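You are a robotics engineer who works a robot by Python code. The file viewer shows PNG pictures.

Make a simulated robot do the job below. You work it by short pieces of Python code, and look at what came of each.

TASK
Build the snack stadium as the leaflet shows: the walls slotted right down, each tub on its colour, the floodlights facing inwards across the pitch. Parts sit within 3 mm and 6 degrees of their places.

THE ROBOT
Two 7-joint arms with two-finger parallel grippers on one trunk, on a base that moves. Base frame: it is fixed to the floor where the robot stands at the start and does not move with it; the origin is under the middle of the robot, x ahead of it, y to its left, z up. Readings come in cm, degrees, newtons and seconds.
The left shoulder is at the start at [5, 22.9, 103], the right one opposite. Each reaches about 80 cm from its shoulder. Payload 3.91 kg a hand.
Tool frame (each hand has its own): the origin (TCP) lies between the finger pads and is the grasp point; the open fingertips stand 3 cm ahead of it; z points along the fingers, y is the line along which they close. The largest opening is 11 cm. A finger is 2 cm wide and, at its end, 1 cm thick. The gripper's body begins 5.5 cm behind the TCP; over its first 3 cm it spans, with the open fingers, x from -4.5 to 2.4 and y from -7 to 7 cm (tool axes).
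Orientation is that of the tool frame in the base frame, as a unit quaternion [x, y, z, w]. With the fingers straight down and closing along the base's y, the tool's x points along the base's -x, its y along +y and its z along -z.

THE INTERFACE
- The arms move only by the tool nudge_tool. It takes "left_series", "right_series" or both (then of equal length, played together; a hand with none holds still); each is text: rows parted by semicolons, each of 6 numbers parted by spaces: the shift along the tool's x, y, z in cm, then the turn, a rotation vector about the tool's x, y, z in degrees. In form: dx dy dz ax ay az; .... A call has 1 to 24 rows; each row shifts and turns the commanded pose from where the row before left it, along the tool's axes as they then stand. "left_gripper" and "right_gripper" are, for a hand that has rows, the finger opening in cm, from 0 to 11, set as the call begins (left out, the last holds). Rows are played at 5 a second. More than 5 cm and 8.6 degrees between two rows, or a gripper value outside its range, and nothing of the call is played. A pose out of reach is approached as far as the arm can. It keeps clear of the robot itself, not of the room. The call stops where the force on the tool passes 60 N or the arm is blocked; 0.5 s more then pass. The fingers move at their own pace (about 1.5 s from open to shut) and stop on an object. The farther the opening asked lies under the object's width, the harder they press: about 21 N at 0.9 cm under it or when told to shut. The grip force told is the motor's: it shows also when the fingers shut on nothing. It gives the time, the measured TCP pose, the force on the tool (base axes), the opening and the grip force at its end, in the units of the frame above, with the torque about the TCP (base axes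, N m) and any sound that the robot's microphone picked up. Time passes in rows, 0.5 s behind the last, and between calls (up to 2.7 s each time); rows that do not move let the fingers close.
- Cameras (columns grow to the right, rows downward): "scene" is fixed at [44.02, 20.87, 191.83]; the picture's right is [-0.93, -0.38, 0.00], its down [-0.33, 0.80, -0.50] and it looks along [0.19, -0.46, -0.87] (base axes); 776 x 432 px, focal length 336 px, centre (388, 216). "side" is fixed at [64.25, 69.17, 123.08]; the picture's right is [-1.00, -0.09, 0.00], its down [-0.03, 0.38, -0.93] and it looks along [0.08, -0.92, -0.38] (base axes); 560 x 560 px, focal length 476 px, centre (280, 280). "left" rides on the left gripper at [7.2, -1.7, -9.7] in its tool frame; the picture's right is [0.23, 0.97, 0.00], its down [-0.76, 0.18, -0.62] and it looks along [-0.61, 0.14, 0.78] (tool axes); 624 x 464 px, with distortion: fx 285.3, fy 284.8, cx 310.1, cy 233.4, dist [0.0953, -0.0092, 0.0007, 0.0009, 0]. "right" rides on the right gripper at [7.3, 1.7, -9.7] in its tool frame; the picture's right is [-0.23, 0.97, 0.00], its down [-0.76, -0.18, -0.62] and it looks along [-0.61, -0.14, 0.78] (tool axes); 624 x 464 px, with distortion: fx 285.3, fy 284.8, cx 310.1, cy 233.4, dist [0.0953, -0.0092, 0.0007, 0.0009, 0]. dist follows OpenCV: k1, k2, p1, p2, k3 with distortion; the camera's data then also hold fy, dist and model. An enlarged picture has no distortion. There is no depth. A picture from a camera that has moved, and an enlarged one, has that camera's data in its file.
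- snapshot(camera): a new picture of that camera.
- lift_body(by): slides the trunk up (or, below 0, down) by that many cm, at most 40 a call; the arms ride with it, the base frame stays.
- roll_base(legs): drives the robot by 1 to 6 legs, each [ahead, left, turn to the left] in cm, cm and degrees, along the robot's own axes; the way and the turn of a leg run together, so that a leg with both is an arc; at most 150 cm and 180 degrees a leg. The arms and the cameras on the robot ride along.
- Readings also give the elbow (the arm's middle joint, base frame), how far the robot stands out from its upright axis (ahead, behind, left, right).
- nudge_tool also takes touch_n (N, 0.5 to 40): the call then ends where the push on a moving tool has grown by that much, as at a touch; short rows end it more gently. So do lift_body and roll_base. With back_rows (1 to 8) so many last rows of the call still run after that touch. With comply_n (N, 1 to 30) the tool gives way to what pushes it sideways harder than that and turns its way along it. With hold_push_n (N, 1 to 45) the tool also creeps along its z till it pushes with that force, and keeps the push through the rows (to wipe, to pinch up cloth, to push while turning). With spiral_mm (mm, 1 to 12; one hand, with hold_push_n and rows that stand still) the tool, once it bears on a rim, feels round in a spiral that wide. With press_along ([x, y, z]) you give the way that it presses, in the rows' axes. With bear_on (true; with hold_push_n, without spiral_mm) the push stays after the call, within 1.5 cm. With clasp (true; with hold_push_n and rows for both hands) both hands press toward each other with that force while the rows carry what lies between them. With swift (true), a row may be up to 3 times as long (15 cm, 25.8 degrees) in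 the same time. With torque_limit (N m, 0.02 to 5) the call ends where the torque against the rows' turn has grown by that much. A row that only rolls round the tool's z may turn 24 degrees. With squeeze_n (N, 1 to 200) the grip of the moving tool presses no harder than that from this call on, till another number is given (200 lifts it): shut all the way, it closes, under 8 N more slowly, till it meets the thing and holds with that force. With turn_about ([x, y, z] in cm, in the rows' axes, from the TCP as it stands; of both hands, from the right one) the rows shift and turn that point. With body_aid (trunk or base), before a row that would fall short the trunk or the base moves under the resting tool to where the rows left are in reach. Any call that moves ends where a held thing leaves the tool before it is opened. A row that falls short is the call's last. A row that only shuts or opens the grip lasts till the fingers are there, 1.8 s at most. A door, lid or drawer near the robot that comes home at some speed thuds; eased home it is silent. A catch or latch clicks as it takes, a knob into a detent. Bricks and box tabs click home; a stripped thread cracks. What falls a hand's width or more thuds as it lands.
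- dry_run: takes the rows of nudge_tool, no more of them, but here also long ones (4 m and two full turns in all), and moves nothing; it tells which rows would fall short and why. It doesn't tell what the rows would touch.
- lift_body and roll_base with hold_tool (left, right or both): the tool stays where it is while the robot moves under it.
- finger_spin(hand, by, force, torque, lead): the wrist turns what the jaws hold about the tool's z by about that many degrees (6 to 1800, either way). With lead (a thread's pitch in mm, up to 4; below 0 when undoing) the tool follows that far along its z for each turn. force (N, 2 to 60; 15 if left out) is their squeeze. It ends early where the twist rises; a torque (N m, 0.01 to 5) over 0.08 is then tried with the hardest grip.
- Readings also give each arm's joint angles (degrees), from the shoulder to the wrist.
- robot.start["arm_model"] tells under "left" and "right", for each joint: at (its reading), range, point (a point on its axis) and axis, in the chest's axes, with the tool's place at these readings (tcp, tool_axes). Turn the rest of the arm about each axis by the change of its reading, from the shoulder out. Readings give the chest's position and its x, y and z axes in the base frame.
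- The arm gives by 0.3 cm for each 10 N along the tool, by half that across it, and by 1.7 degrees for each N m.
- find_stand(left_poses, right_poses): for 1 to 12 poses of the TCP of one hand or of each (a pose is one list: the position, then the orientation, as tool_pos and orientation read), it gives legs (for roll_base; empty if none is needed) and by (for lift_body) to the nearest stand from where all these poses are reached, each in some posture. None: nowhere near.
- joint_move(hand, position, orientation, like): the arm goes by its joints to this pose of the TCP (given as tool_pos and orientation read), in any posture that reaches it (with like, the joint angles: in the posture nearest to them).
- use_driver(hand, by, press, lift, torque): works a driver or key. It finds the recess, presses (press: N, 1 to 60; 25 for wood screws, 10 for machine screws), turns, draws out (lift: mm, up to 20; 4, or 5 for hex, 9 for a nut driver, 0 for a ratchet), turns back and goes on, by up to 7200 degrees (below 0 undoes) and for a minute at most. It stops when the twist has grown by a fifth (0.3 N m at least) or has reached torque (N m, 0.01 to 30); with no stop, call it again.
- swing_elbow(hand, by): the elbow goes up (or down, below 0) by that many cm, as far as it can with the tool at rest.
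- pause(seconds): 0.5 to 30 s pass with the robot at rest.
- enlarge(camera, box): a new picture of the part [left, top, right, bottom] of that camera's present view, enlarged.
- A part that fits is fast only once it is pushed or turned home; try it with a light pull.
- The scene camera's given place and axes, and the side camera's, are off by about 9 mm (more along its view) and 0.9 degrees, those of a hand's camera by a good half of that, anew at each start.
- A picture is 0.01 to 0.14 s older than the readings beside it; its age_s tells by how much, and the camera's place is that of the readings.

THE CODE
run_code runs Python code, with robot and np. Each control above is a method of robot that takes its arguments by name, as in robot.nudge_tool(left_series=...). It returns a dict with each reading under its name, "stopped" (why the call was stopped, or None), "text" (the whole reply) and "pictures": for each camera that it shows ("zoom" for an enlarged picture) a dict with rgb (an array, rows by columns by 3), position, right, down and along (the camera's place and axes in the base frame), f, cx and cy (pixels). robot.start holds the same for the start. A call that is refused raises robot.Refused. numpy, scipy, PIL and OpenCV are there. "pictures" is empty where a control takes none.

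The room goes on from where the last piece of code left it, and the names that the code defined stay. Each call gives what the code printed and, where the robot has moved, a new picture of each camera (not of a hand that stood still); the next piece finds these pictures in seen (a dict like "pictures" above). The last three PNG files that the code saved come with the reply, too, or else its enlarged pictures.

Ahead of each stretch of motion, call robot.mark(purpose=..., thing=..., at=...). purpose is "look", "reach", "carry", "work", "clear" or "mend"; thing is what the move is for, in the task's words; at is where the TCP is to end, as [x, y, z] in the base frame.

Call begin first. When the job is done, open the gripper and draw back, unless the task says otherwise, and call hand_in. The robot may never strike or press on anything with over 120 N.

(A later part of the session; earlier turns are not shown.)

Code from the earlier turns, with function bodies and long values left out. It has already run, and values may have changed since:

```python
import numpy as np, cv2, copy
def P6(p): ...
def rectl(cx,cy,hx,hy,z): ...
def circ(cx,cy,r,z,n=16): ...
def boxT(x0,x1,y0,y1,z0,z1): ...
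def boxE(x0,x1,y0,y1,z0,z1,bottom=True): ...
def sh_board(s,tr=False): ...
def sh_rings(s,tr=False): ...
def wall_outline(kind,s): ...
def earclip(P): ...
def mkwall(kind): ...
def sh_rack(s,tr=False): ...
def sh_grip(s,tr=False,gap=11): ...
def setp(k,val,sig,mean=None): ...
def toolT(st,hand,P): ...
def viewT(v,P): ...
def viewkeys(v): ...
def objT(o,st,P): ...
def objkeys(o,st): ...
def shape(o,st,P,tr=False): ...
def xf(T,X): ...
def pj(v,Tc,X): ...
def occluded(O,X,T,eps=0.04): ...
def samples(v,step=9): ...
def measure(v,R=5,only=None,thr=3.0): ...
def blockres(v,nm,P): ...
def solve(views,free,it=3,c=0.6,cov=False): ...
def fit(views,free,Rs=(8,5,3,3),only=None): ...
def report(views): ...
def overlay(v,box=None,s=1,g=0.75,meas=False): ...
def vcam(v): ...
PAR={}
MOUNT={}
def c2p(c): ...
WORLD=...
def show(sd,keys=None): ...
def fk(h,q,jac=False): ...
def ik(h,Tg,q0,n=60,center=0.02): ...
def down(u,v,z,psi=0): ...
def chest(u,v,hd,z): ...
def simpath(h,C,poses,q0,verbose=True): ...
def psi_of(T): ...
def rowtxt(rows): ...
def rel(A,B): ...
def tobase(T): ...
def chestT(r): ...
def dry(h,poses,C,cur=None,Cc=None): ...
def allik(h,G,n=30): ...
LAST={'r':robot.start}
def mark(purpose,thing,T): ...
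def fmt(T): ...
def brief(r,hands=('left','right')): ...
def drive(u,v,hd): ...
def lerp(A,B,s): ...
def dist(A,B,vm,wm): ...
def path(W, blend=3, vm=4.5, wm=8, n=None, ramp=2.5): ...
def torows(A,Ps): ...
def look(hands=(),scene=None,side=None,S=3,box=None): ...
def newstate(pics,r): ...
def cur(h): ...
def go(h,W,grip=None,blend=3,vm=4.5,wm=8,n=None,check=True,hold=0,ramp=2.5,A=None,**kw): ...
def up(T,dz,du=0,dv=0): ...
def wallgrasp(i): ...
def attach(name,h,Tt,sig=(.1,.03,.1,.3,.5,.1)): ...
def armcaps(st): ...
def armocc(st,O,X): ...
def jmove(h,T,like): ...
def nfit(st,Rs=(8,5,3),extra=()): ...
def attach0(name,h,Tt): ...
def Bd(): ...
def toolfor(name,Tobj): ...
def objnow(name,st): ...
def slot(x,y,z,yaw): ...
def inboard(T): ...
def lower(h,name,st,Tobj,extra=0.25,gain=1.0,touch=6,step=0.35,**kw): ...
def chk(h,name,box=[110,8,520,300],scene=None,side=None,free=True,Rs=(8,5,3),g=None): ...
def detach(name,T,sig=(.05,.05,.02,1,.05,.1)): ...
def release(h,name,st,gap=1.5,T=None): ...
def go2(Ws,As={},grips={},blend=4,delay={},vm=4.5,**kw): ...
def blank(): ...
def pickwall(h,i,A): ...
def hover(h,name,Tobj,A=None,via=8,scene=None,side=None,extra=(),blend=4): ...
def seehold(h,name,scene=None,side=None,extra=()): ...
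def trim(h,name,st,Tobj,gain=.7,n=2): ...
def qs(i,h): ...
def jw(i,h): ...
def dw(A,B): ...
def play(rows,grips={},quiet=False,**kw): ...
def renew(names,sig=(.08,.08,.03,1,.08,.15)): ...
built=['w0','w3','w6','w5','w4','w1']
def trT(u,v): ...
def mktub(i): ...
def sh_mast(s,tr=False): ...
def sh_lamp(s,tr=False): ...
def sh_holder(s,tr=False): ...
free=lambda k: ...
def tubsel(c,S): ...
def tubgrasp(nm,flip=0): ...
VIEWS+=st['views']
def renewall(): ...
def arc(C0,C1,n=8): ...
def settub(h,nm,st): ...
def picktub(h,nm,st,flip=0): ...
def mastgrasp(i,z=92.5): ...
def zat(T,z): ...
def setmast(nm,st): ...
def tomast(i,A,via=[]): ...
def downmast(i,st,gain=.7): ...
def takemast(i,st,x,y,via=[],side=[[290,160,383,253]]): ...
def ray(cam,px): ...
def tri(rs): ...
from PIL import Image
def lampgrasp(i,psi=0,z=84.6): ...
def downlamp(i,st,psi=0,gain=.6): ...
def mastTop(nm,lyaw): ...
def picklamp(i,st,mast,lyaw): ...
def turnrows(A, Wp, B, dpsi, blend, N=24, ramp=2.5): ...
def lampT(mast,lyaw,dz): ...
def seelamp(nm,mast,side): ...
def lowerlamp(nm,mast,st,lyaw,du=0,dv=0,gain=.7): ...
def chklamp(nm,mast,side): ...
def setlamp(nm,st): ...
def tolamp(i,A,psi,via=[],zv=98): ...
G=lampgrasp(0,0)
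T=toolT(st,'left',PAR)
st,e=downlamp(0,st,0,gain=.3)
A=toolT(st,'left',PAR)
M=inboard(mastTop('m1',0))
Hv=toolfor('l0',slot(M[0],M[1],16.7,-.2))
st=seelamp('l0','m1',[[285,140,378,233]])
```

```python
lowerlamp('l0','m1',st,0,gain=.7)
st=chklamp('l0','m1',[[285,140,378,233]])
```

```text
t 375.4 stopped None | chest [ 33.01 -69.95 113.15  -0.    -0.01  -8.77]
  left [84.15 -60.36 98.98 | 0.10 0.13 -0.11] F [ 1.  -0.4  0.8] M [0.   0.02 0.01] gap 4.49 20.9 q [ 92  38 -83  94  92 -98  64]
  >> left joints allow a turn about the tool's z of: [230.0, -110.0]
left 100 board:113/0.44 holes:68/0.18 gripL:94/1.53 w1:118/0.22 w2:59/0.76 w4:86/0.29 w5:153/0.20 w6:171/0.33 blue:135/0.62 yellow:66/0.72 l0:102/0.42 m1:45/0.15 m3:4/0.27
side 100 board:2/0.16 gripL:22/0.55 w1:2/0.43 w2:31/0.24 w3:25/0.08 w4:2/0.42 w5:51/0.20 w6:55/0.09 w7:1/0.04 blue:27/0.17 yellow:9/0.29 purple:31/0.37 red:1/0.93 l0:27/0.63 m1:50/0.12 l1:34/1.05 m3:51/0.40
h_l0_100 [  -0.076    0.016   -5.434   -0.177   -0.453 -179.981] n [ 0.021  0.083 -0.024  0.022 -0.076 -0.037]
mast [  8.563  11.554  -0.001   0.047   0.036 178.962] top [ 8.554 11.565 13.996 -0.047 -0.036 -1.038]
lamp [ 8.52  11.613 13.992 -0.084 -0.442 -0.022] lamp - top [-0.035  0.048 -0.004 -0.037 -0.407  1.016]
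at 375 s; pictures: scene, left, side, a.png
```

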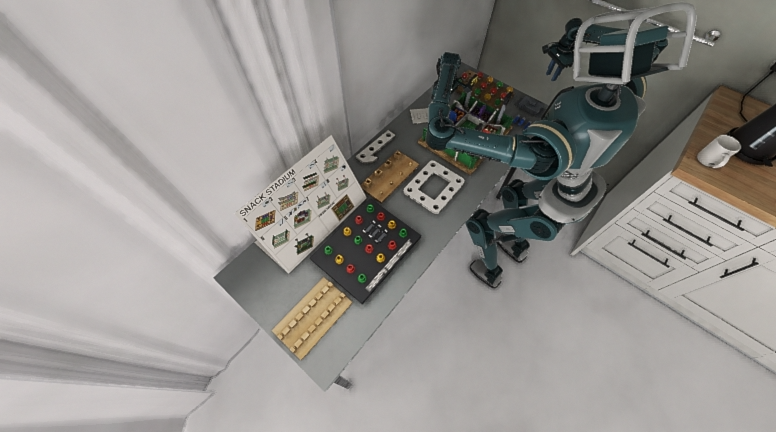

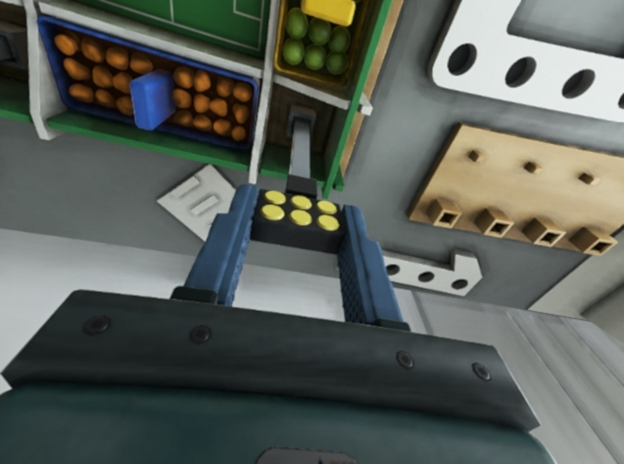

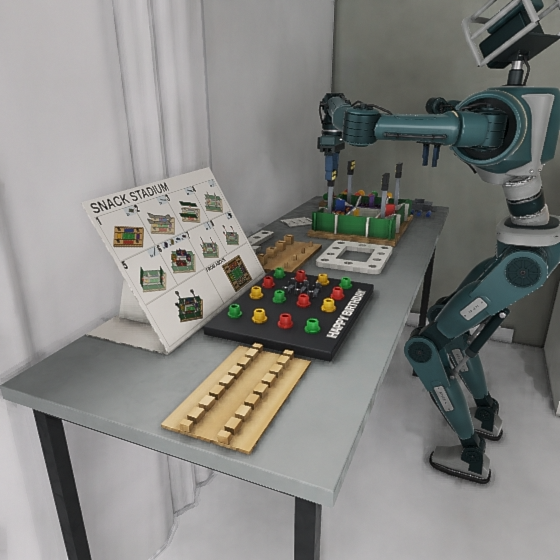

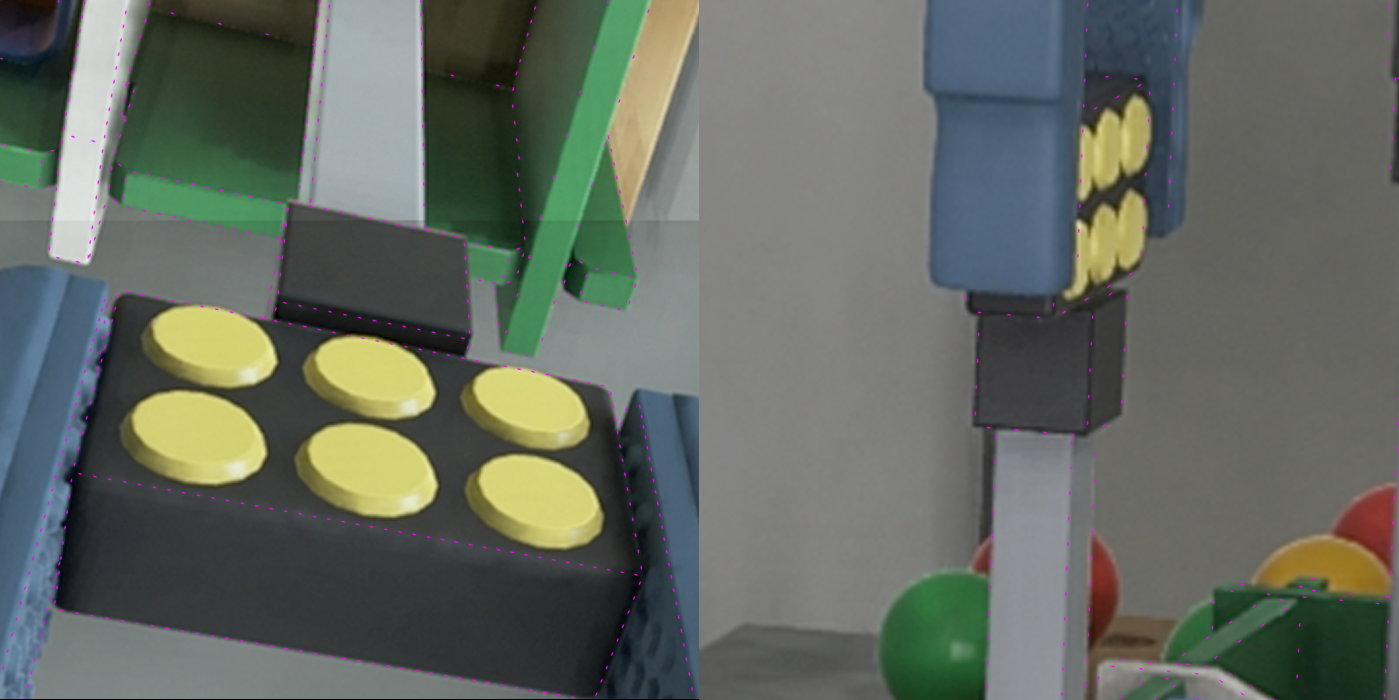

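```python
A=toolT(st,'left',PAR)
pts={n:xf(P6(PAR[WORLD[n]['key']]) if n!='l0' else objnow(n,st),np.array([[0,y,z] for y in(-2.2,0,2.2) for z in(2,4.8)]))+[0,0,.05] for n in('l0','l1','l2','l3')}
p=robot.snapshot(camera='left')['pictures']['left']
for (u,v_,z) in[(66,-70,115),(68,-70,115),(70,-70,115),(66,-66,116),(68,-70,118),(64,-70,118)]:
  for gap in(7,9,11):
    Tt=down(u,v_,z,0); Tc=Tt@MOUNT['left']; tr=xf(Tt,sh_grip(PAR['s_grip'],True,gap)); out=[]
    for n,X in pts.items():
        uv=pj(p,Tc,X); ok=(uv[:,0]>10)&(uv[:,0]<614)&(uv[:,1]>8)&(uv[:,1]<330)&~occluded(Tc[:3,3],X,tr); out.append(int(ok.sum()))
    print((u,v_,z),gap,out,end=' | ')
  rows=torows(A,path([A,zat(A,109),Tt],3,3.6,8,None,4))
  print(robot.dry_run(left_series=rowtxt(rows))['text'][:100])
```

```text
(66, -70, 115) 7 [6, 0, 6, 6] | (66, -70, 115) 9 [6, 0, 6, 6] | (66, -70, 115) 11 [6, 4, 6, 6] | every row is in reach
(68, -70, 115) 7 [6, 2, 6, 6] | (68, -70, 115) 9 [6, 0, 6, 6] | (68, -70, 115) 11 [6, 2, 6, 6] | every row is in reach
(70, -70, 115) 7 [6, 2, 6, 6] | (70, -70, 115) 9 [6, 0, 6, 6] | (70, -70, 115) 11 [6, 2, 6, 6] | every row is in reach
(66, -66, 116) 7 [6, 4, 6, 6] | (66, -66, 116) 9 [6, 0, 6, 6] | (66, -66, 116) 11 [6, 0, 6, 6] | every row is in reach
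(68, -70, 118) 7 [6, 2, 6, 6] | (68, -70, 118) 9 [6, 0, 6, 6] | (68, -70, 118) 11 [6, 2, 6, 6] | every row is in reach
(64, -70, 118) 7 [6, 0, 6, 6] | (64, -70, 118) 9 [6, 2, 6, 6] | (64, -70, 118) 11 [6, 4, 6, 6] | every row is in reach
at 375 s; pictures: scene, side
```

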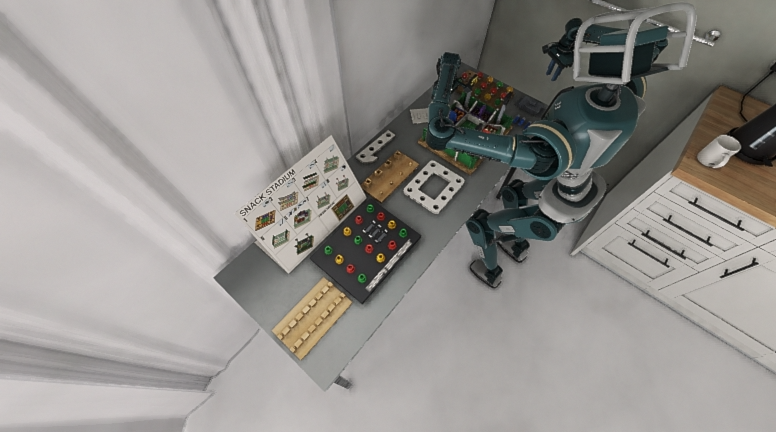

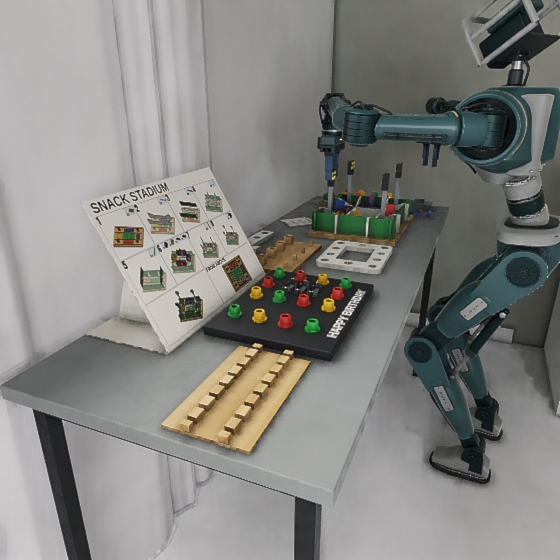

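```python
Tt=down(66,-72,115,0); mark('clear','floodlight',Tt)
T=objnow('l0',st); release('left','l0',st,gap=11,T=T)
go('left',[zat(A,109),Tt],A=A,blend=4,vm=3.8,ramp=4)
keys=renew(built,(.15,.15,.15,.8,.3,.5))+renew(['blue','yellow','purple','red'],(.2,.2,.1,.5,.5,1))+renew(['m0','m1','m2','m3'],(.1,.1,.15,1.5,1.5,3))+renew(['l0','l1','l2','l3'],(.3,.3,.2,2,2,4))+[detach('board',Bd(),(.05,.05,.005,.003,.003,.1))]
st=look(('left',),scene=[[405,85,534,157],[405,120,534,192]],side=[[305,150,398,243],[335,150,428,243]],box=[10,8,614,340])
sd=nfit(st,(8,5,3,3),keys); report(st['views']); print(PAR['n_left_%d'%st['id']], PAR[WORLD['board']['key']])
for n in built+['blue','yellow','purple','red','m0','m1','m2','m3','l0','l1','l2','l3']: print(n,inboard(P6(PAR[WORLD[n]['key']])).round(2))
v=st['views'][0]; Image.fromarray(np.clip(v['rgb'],0,255).astype(np.uint8)).save('a.png')
Image.fromarray(robot.enlarge(camera='side',box=[300,145,420,265])['pictures']['zoom']['rgb']).resize((1120,1120),Image.LANCZOS).save('b.png')
```

```text
t 376.6 stopped None | chest [ 33.03 -69.95 113.15   0.     0.    -8.77]
  left [84.15 -60.37 98.93 | -0.05 0.34 0.01] F [ 0.  -0.4 -0.3] M [ 0.02  0.01 -0.01] gap 11.01 0.0 q [ 91  38 -83  93  92 -98  64]
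  >> left joints allow a turn about the tool's z of: [230.0, -110.0]
t 379.5 stopped None | chest [ 33.06 -70.06 112.77   0.01   0.    -8.77]
  left [66.22 -72.07 115.04 | -0.05 0.34 0.01] F [-0.5  0.2  0.2] M [ 0.04 -0.03 -0.02] gap 11.01 0.0 q [ 117   21  -79  105  121 -102   98]
  >> left joints allow a turn about the tool's z of: [270.0, -110.0]
  now [66.18 -72.06 114.95 | -0.06 0.31 -0.05] err(tool) [-0.182 -0.06   0.055  0.058  0.308  0.046] rows 12
left 101 board:115/0.41 rings:38/0.43 holes:160/0.12 gripL:132/0.40 w0:154/0.31 w1:139/0.25 w2:76/0.77 w3:88/0.19 w4:107/0.33 w5:97/0.15 w6:126/0.24 w7:60/0.23 blue:68/0.21 yellow:43/0.27 purple:51/0.33 red:43/0.26 m0:29/0.60 l0:53/0.54 m1:38/0.38 l1:38/0.26 m2:26/0.21 l2:65/0.39 m3:39/0.25 l3:93/0.40
scene 101 board:21/0.30 w0:21/0.24 w1:43/0.16 w2:91/0.22 w3:24/0.16 w5:47/0.14 w6:56/0.12 blue:32/0.24 yellow:22/0.23 red:2/0.90 m0:31/0.17 l0:33/0.27 m1:34/0.24 l2:20/0.77 l3:11/0.27
scene 101 board:26/0.14 holes:101/0.13 w0:35/0.15 w1:41/0.13 w2:113/0.26 w3:31/0.15 w5:32/0.11 w6:46/0.16 blue:8/0.21 yellow:21/0.25 red:3/0.54 m0:30/0.17 m1:25/0.31 l2:19/0.74
side 101 board:7/0.07 holes:2/0.20 w0:28/0.16 w1:3/0.30 w2:77/0.32 w3:40/0.08 w4:2/0.57 w5:52/0.14 w6:56/0.12 w7:1/0.06 blue:29/0.23 yellow:8/0.28 purple:36/0.19 red:13/0.19 m0:54/0.17 l0:42/0.77 m1:48/0.11 l1:35/0.49 m2:18/0.20 l2:45/0.52 m3:52/0.32 l3:8/0.19
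side 101 board:10/0.20 holes:2/0.17 gripR:10/0.22 w0:46/0.20 w1:2/0.09 w2:49/0.26 w3:40/0.08 w4:8/0.14 w5:8/0.27 w6:42/0.10 w7:2/0.01 blue:21/0.12 yellow:8/0.23 purple:36/0.19 red:15/0.16 m0:54/0.10 l1:34/0.50 m2:18/0.13 l2:45/0.45 m3:46/0.31 l3:30/0.36
[-0.064 -0.008 -0.064  0.079  0.092  0.04 ] [ 75.659 -71.885  79.616  -0.012   0.02   -0.067]
w0 [-12.     0.07  -0.59  -0.07  -0.04  89.91]
w3 [-5.    0.06 -0.6  -0.06 -0.12 89.92]
w6 [ 4.99  0.06 -0.58  0.05 -0.04 89.92]
w5 [12.01  0.04 -0.6  -0.14 -0.09 89.97]
w4 [ -0.06  -7.94   0.07  -0.13   0.11 179.79]
w1 [ -0.04   8.05   0.06  -0.12   0.02 179.78]
w7 [ -0.04 -14.99  -0.     0.18   0.17 179.78]
w2 [  0.05  15.05   0.01  -0.32   0.07 179.67]
blue [  8.45  -0.12  -0.01   0.13  -0.16 179.39]
yellow [-0.09 11.51 -0.03 -0.18 -0.54 90.02]
purple [  0.05 -11.37  -0.02   0.37  -0.78  89.92]
red [ -8.58  -0.05  -0.02   0.12  -0.26 179.61]
m0 [ -8.54  11.44  -0.     0.3   -0.   179.51]
m1 [  8.55  11.52   0.     0.21   0.09 178.98]
m2 [  -8.53  -11.55   -0.03    0.15    0.23 -179.58]
m3 [   8.45  -11.47    0.01   -0.17   -0.1  -179.11]
l0 [ 8.54 11.62 14.    0.39 -1.53  0.9 ]
l1 [  8.46 -11.53  14.04   0.29  -1.58  -0.55]
l2 [ -8.56  11.54  13.99  -0.21  -0.01 179.74]
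l3 [ -8.53 -11.54  14.05  -0.75  -0.22 179.41]
at 379 s; pictures: scene, left, side, a.png, b.png
```

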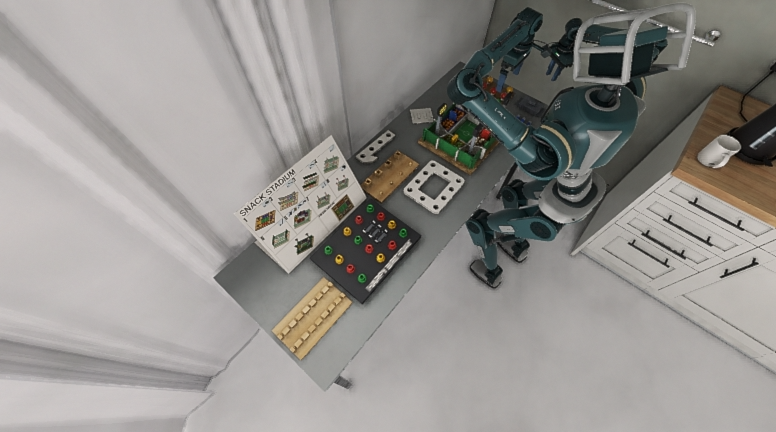

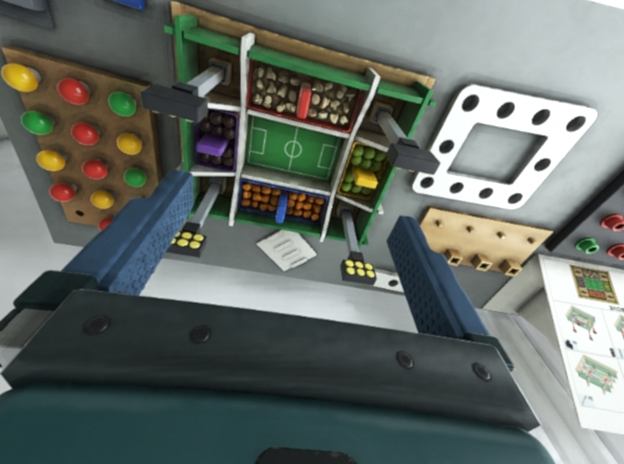

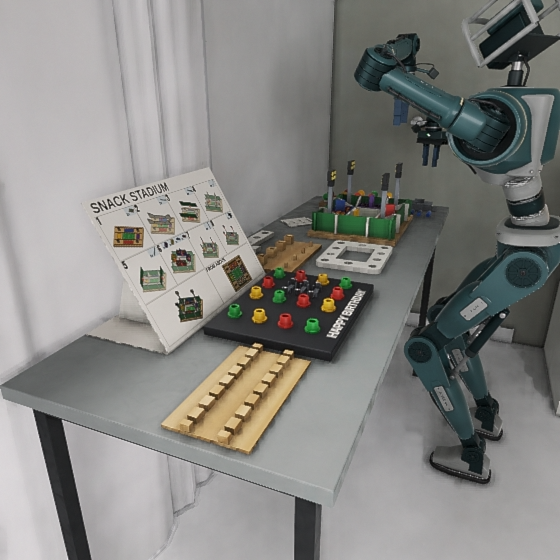

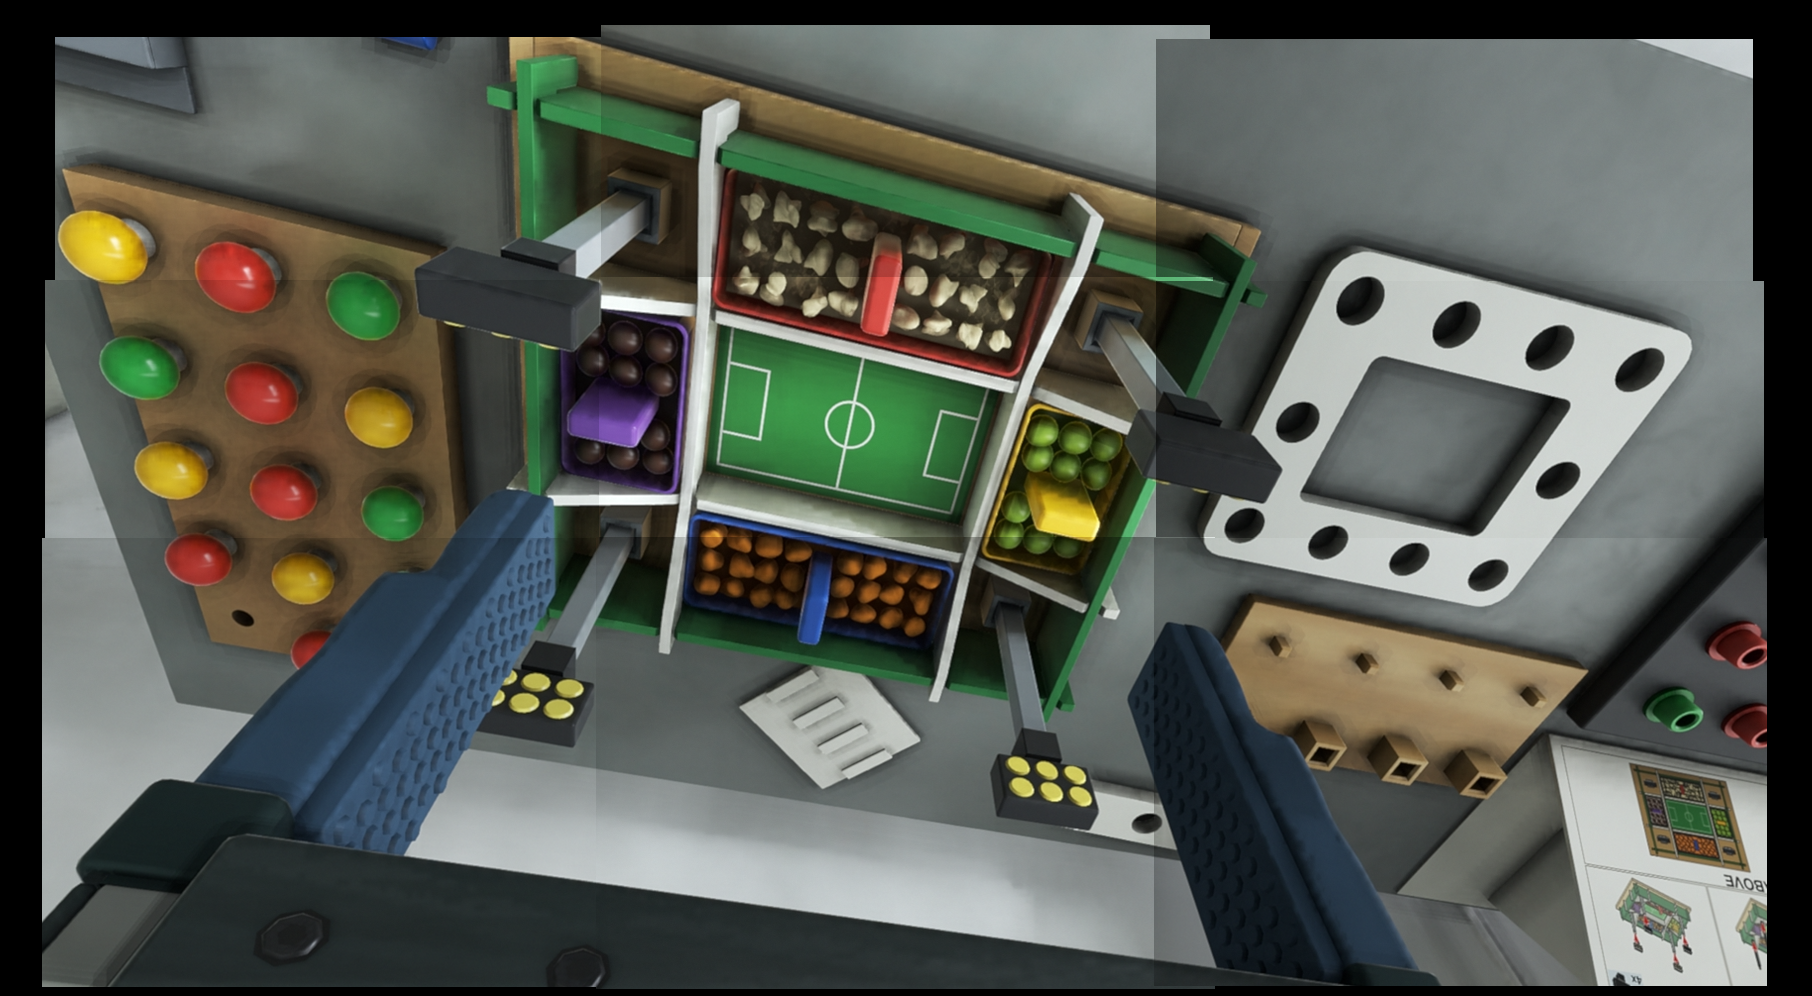

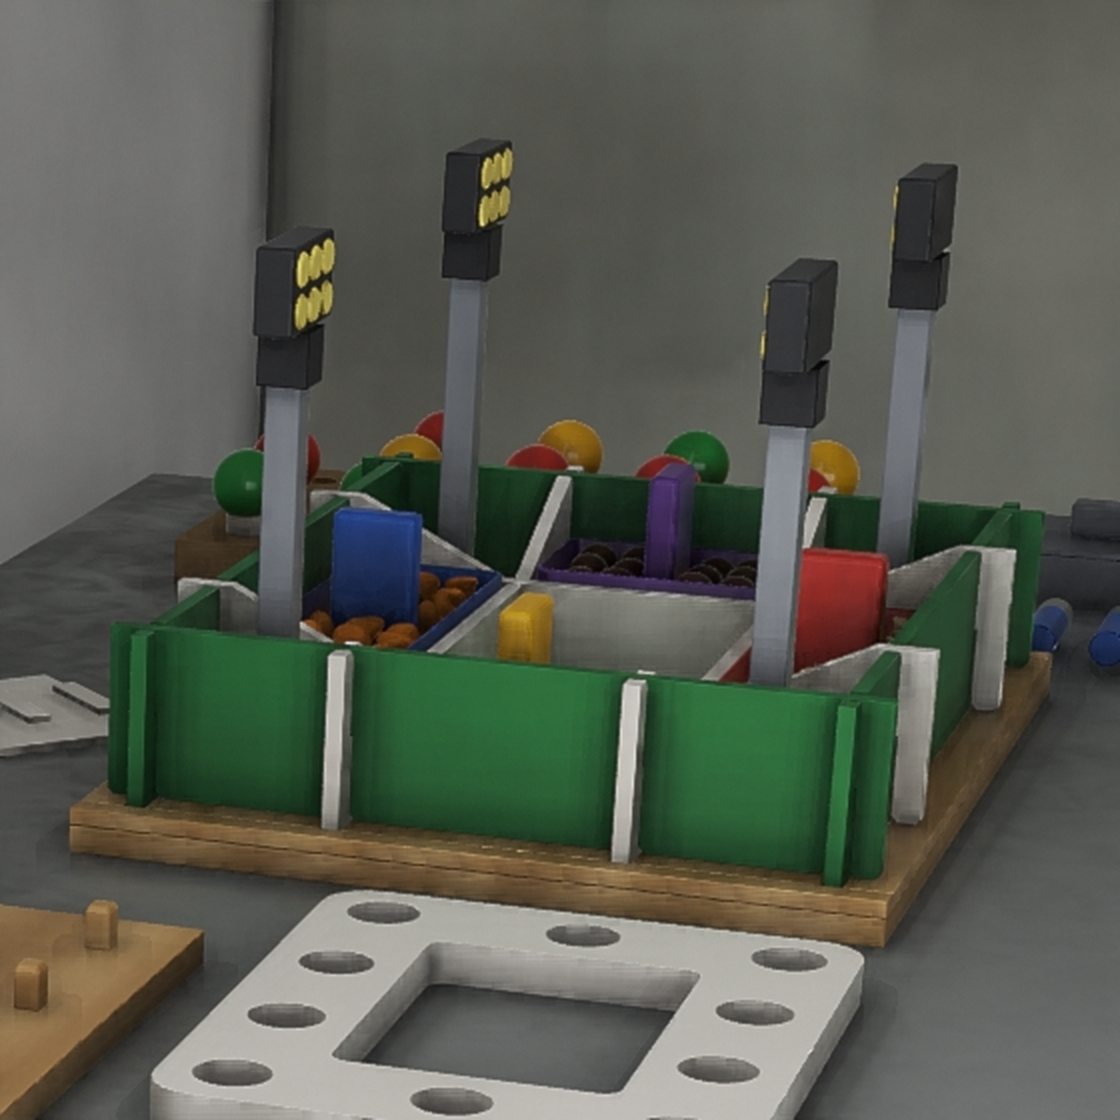

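```python
s0=robot.start['pictures']['scene']['rgb']; s1=robot.snapshot(camera='scene')['pictures']['scene']['rgb']
c=lambda a,b:Image.fromarray(a[b[1]:b[3],b[0]:b[2]]).resize(((b[2]-b[0])*2,(b[3]-b[1])*2),Image.LANCZOS)
b=[200,40,776,400]
W=Image.new('RGB',(1152,1440)); W.paste(c(s0,b),(0,0)); W.paste(c(s1,b),(0,720)); W.save('a.png')
d0=robot.start['pictures']['side']['rgb']; d1=robot.snapshot(camera='side')['pictures']['side']['rgb']
b=[60,140,460,470]
W=Image.new('RGB',(1600,660)); W.paste(c(d0,b),(0,0)); W.paste(c(d1,b),(800,0)); W.save('b.png')
print(PAR['board'],PAR[WORLD['board']['key']], LAST['r']['right_finger_gap'],LAST['r']['left_finger_gap'])
```

```text
[ 75.67  -71.891  79.626  -0.011   0.021  -0.07 ] [ 75.659 -71.885  79.616  -0.012   0.02   -0.067] 3.18 11.01
at 379 s; pictures: a.png, b.png
```

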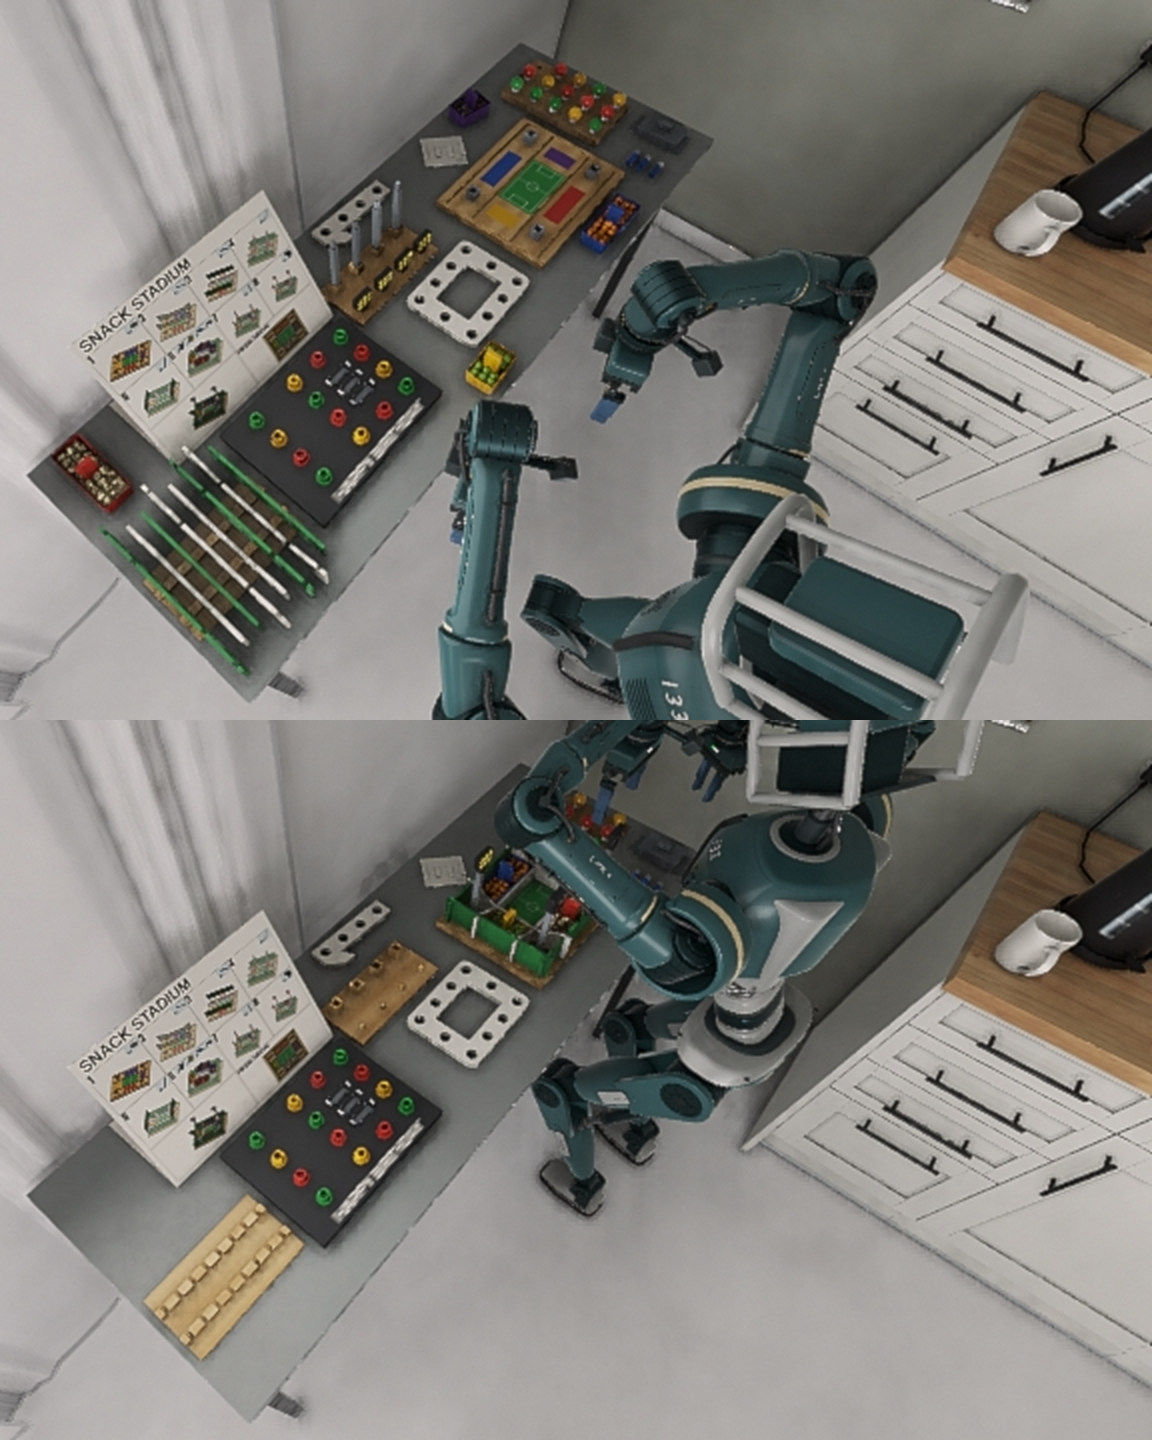

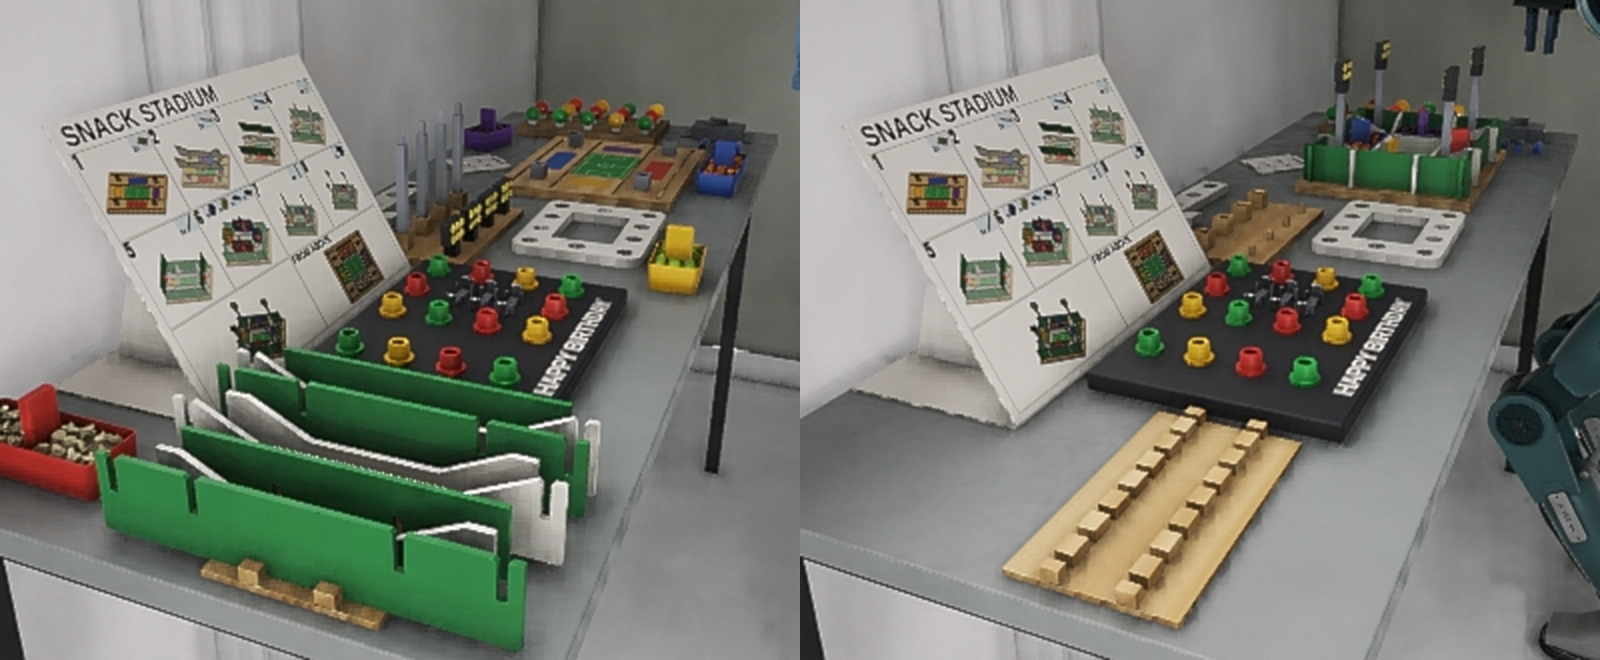

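Request:
hand_in()

```text
Handed in.
```

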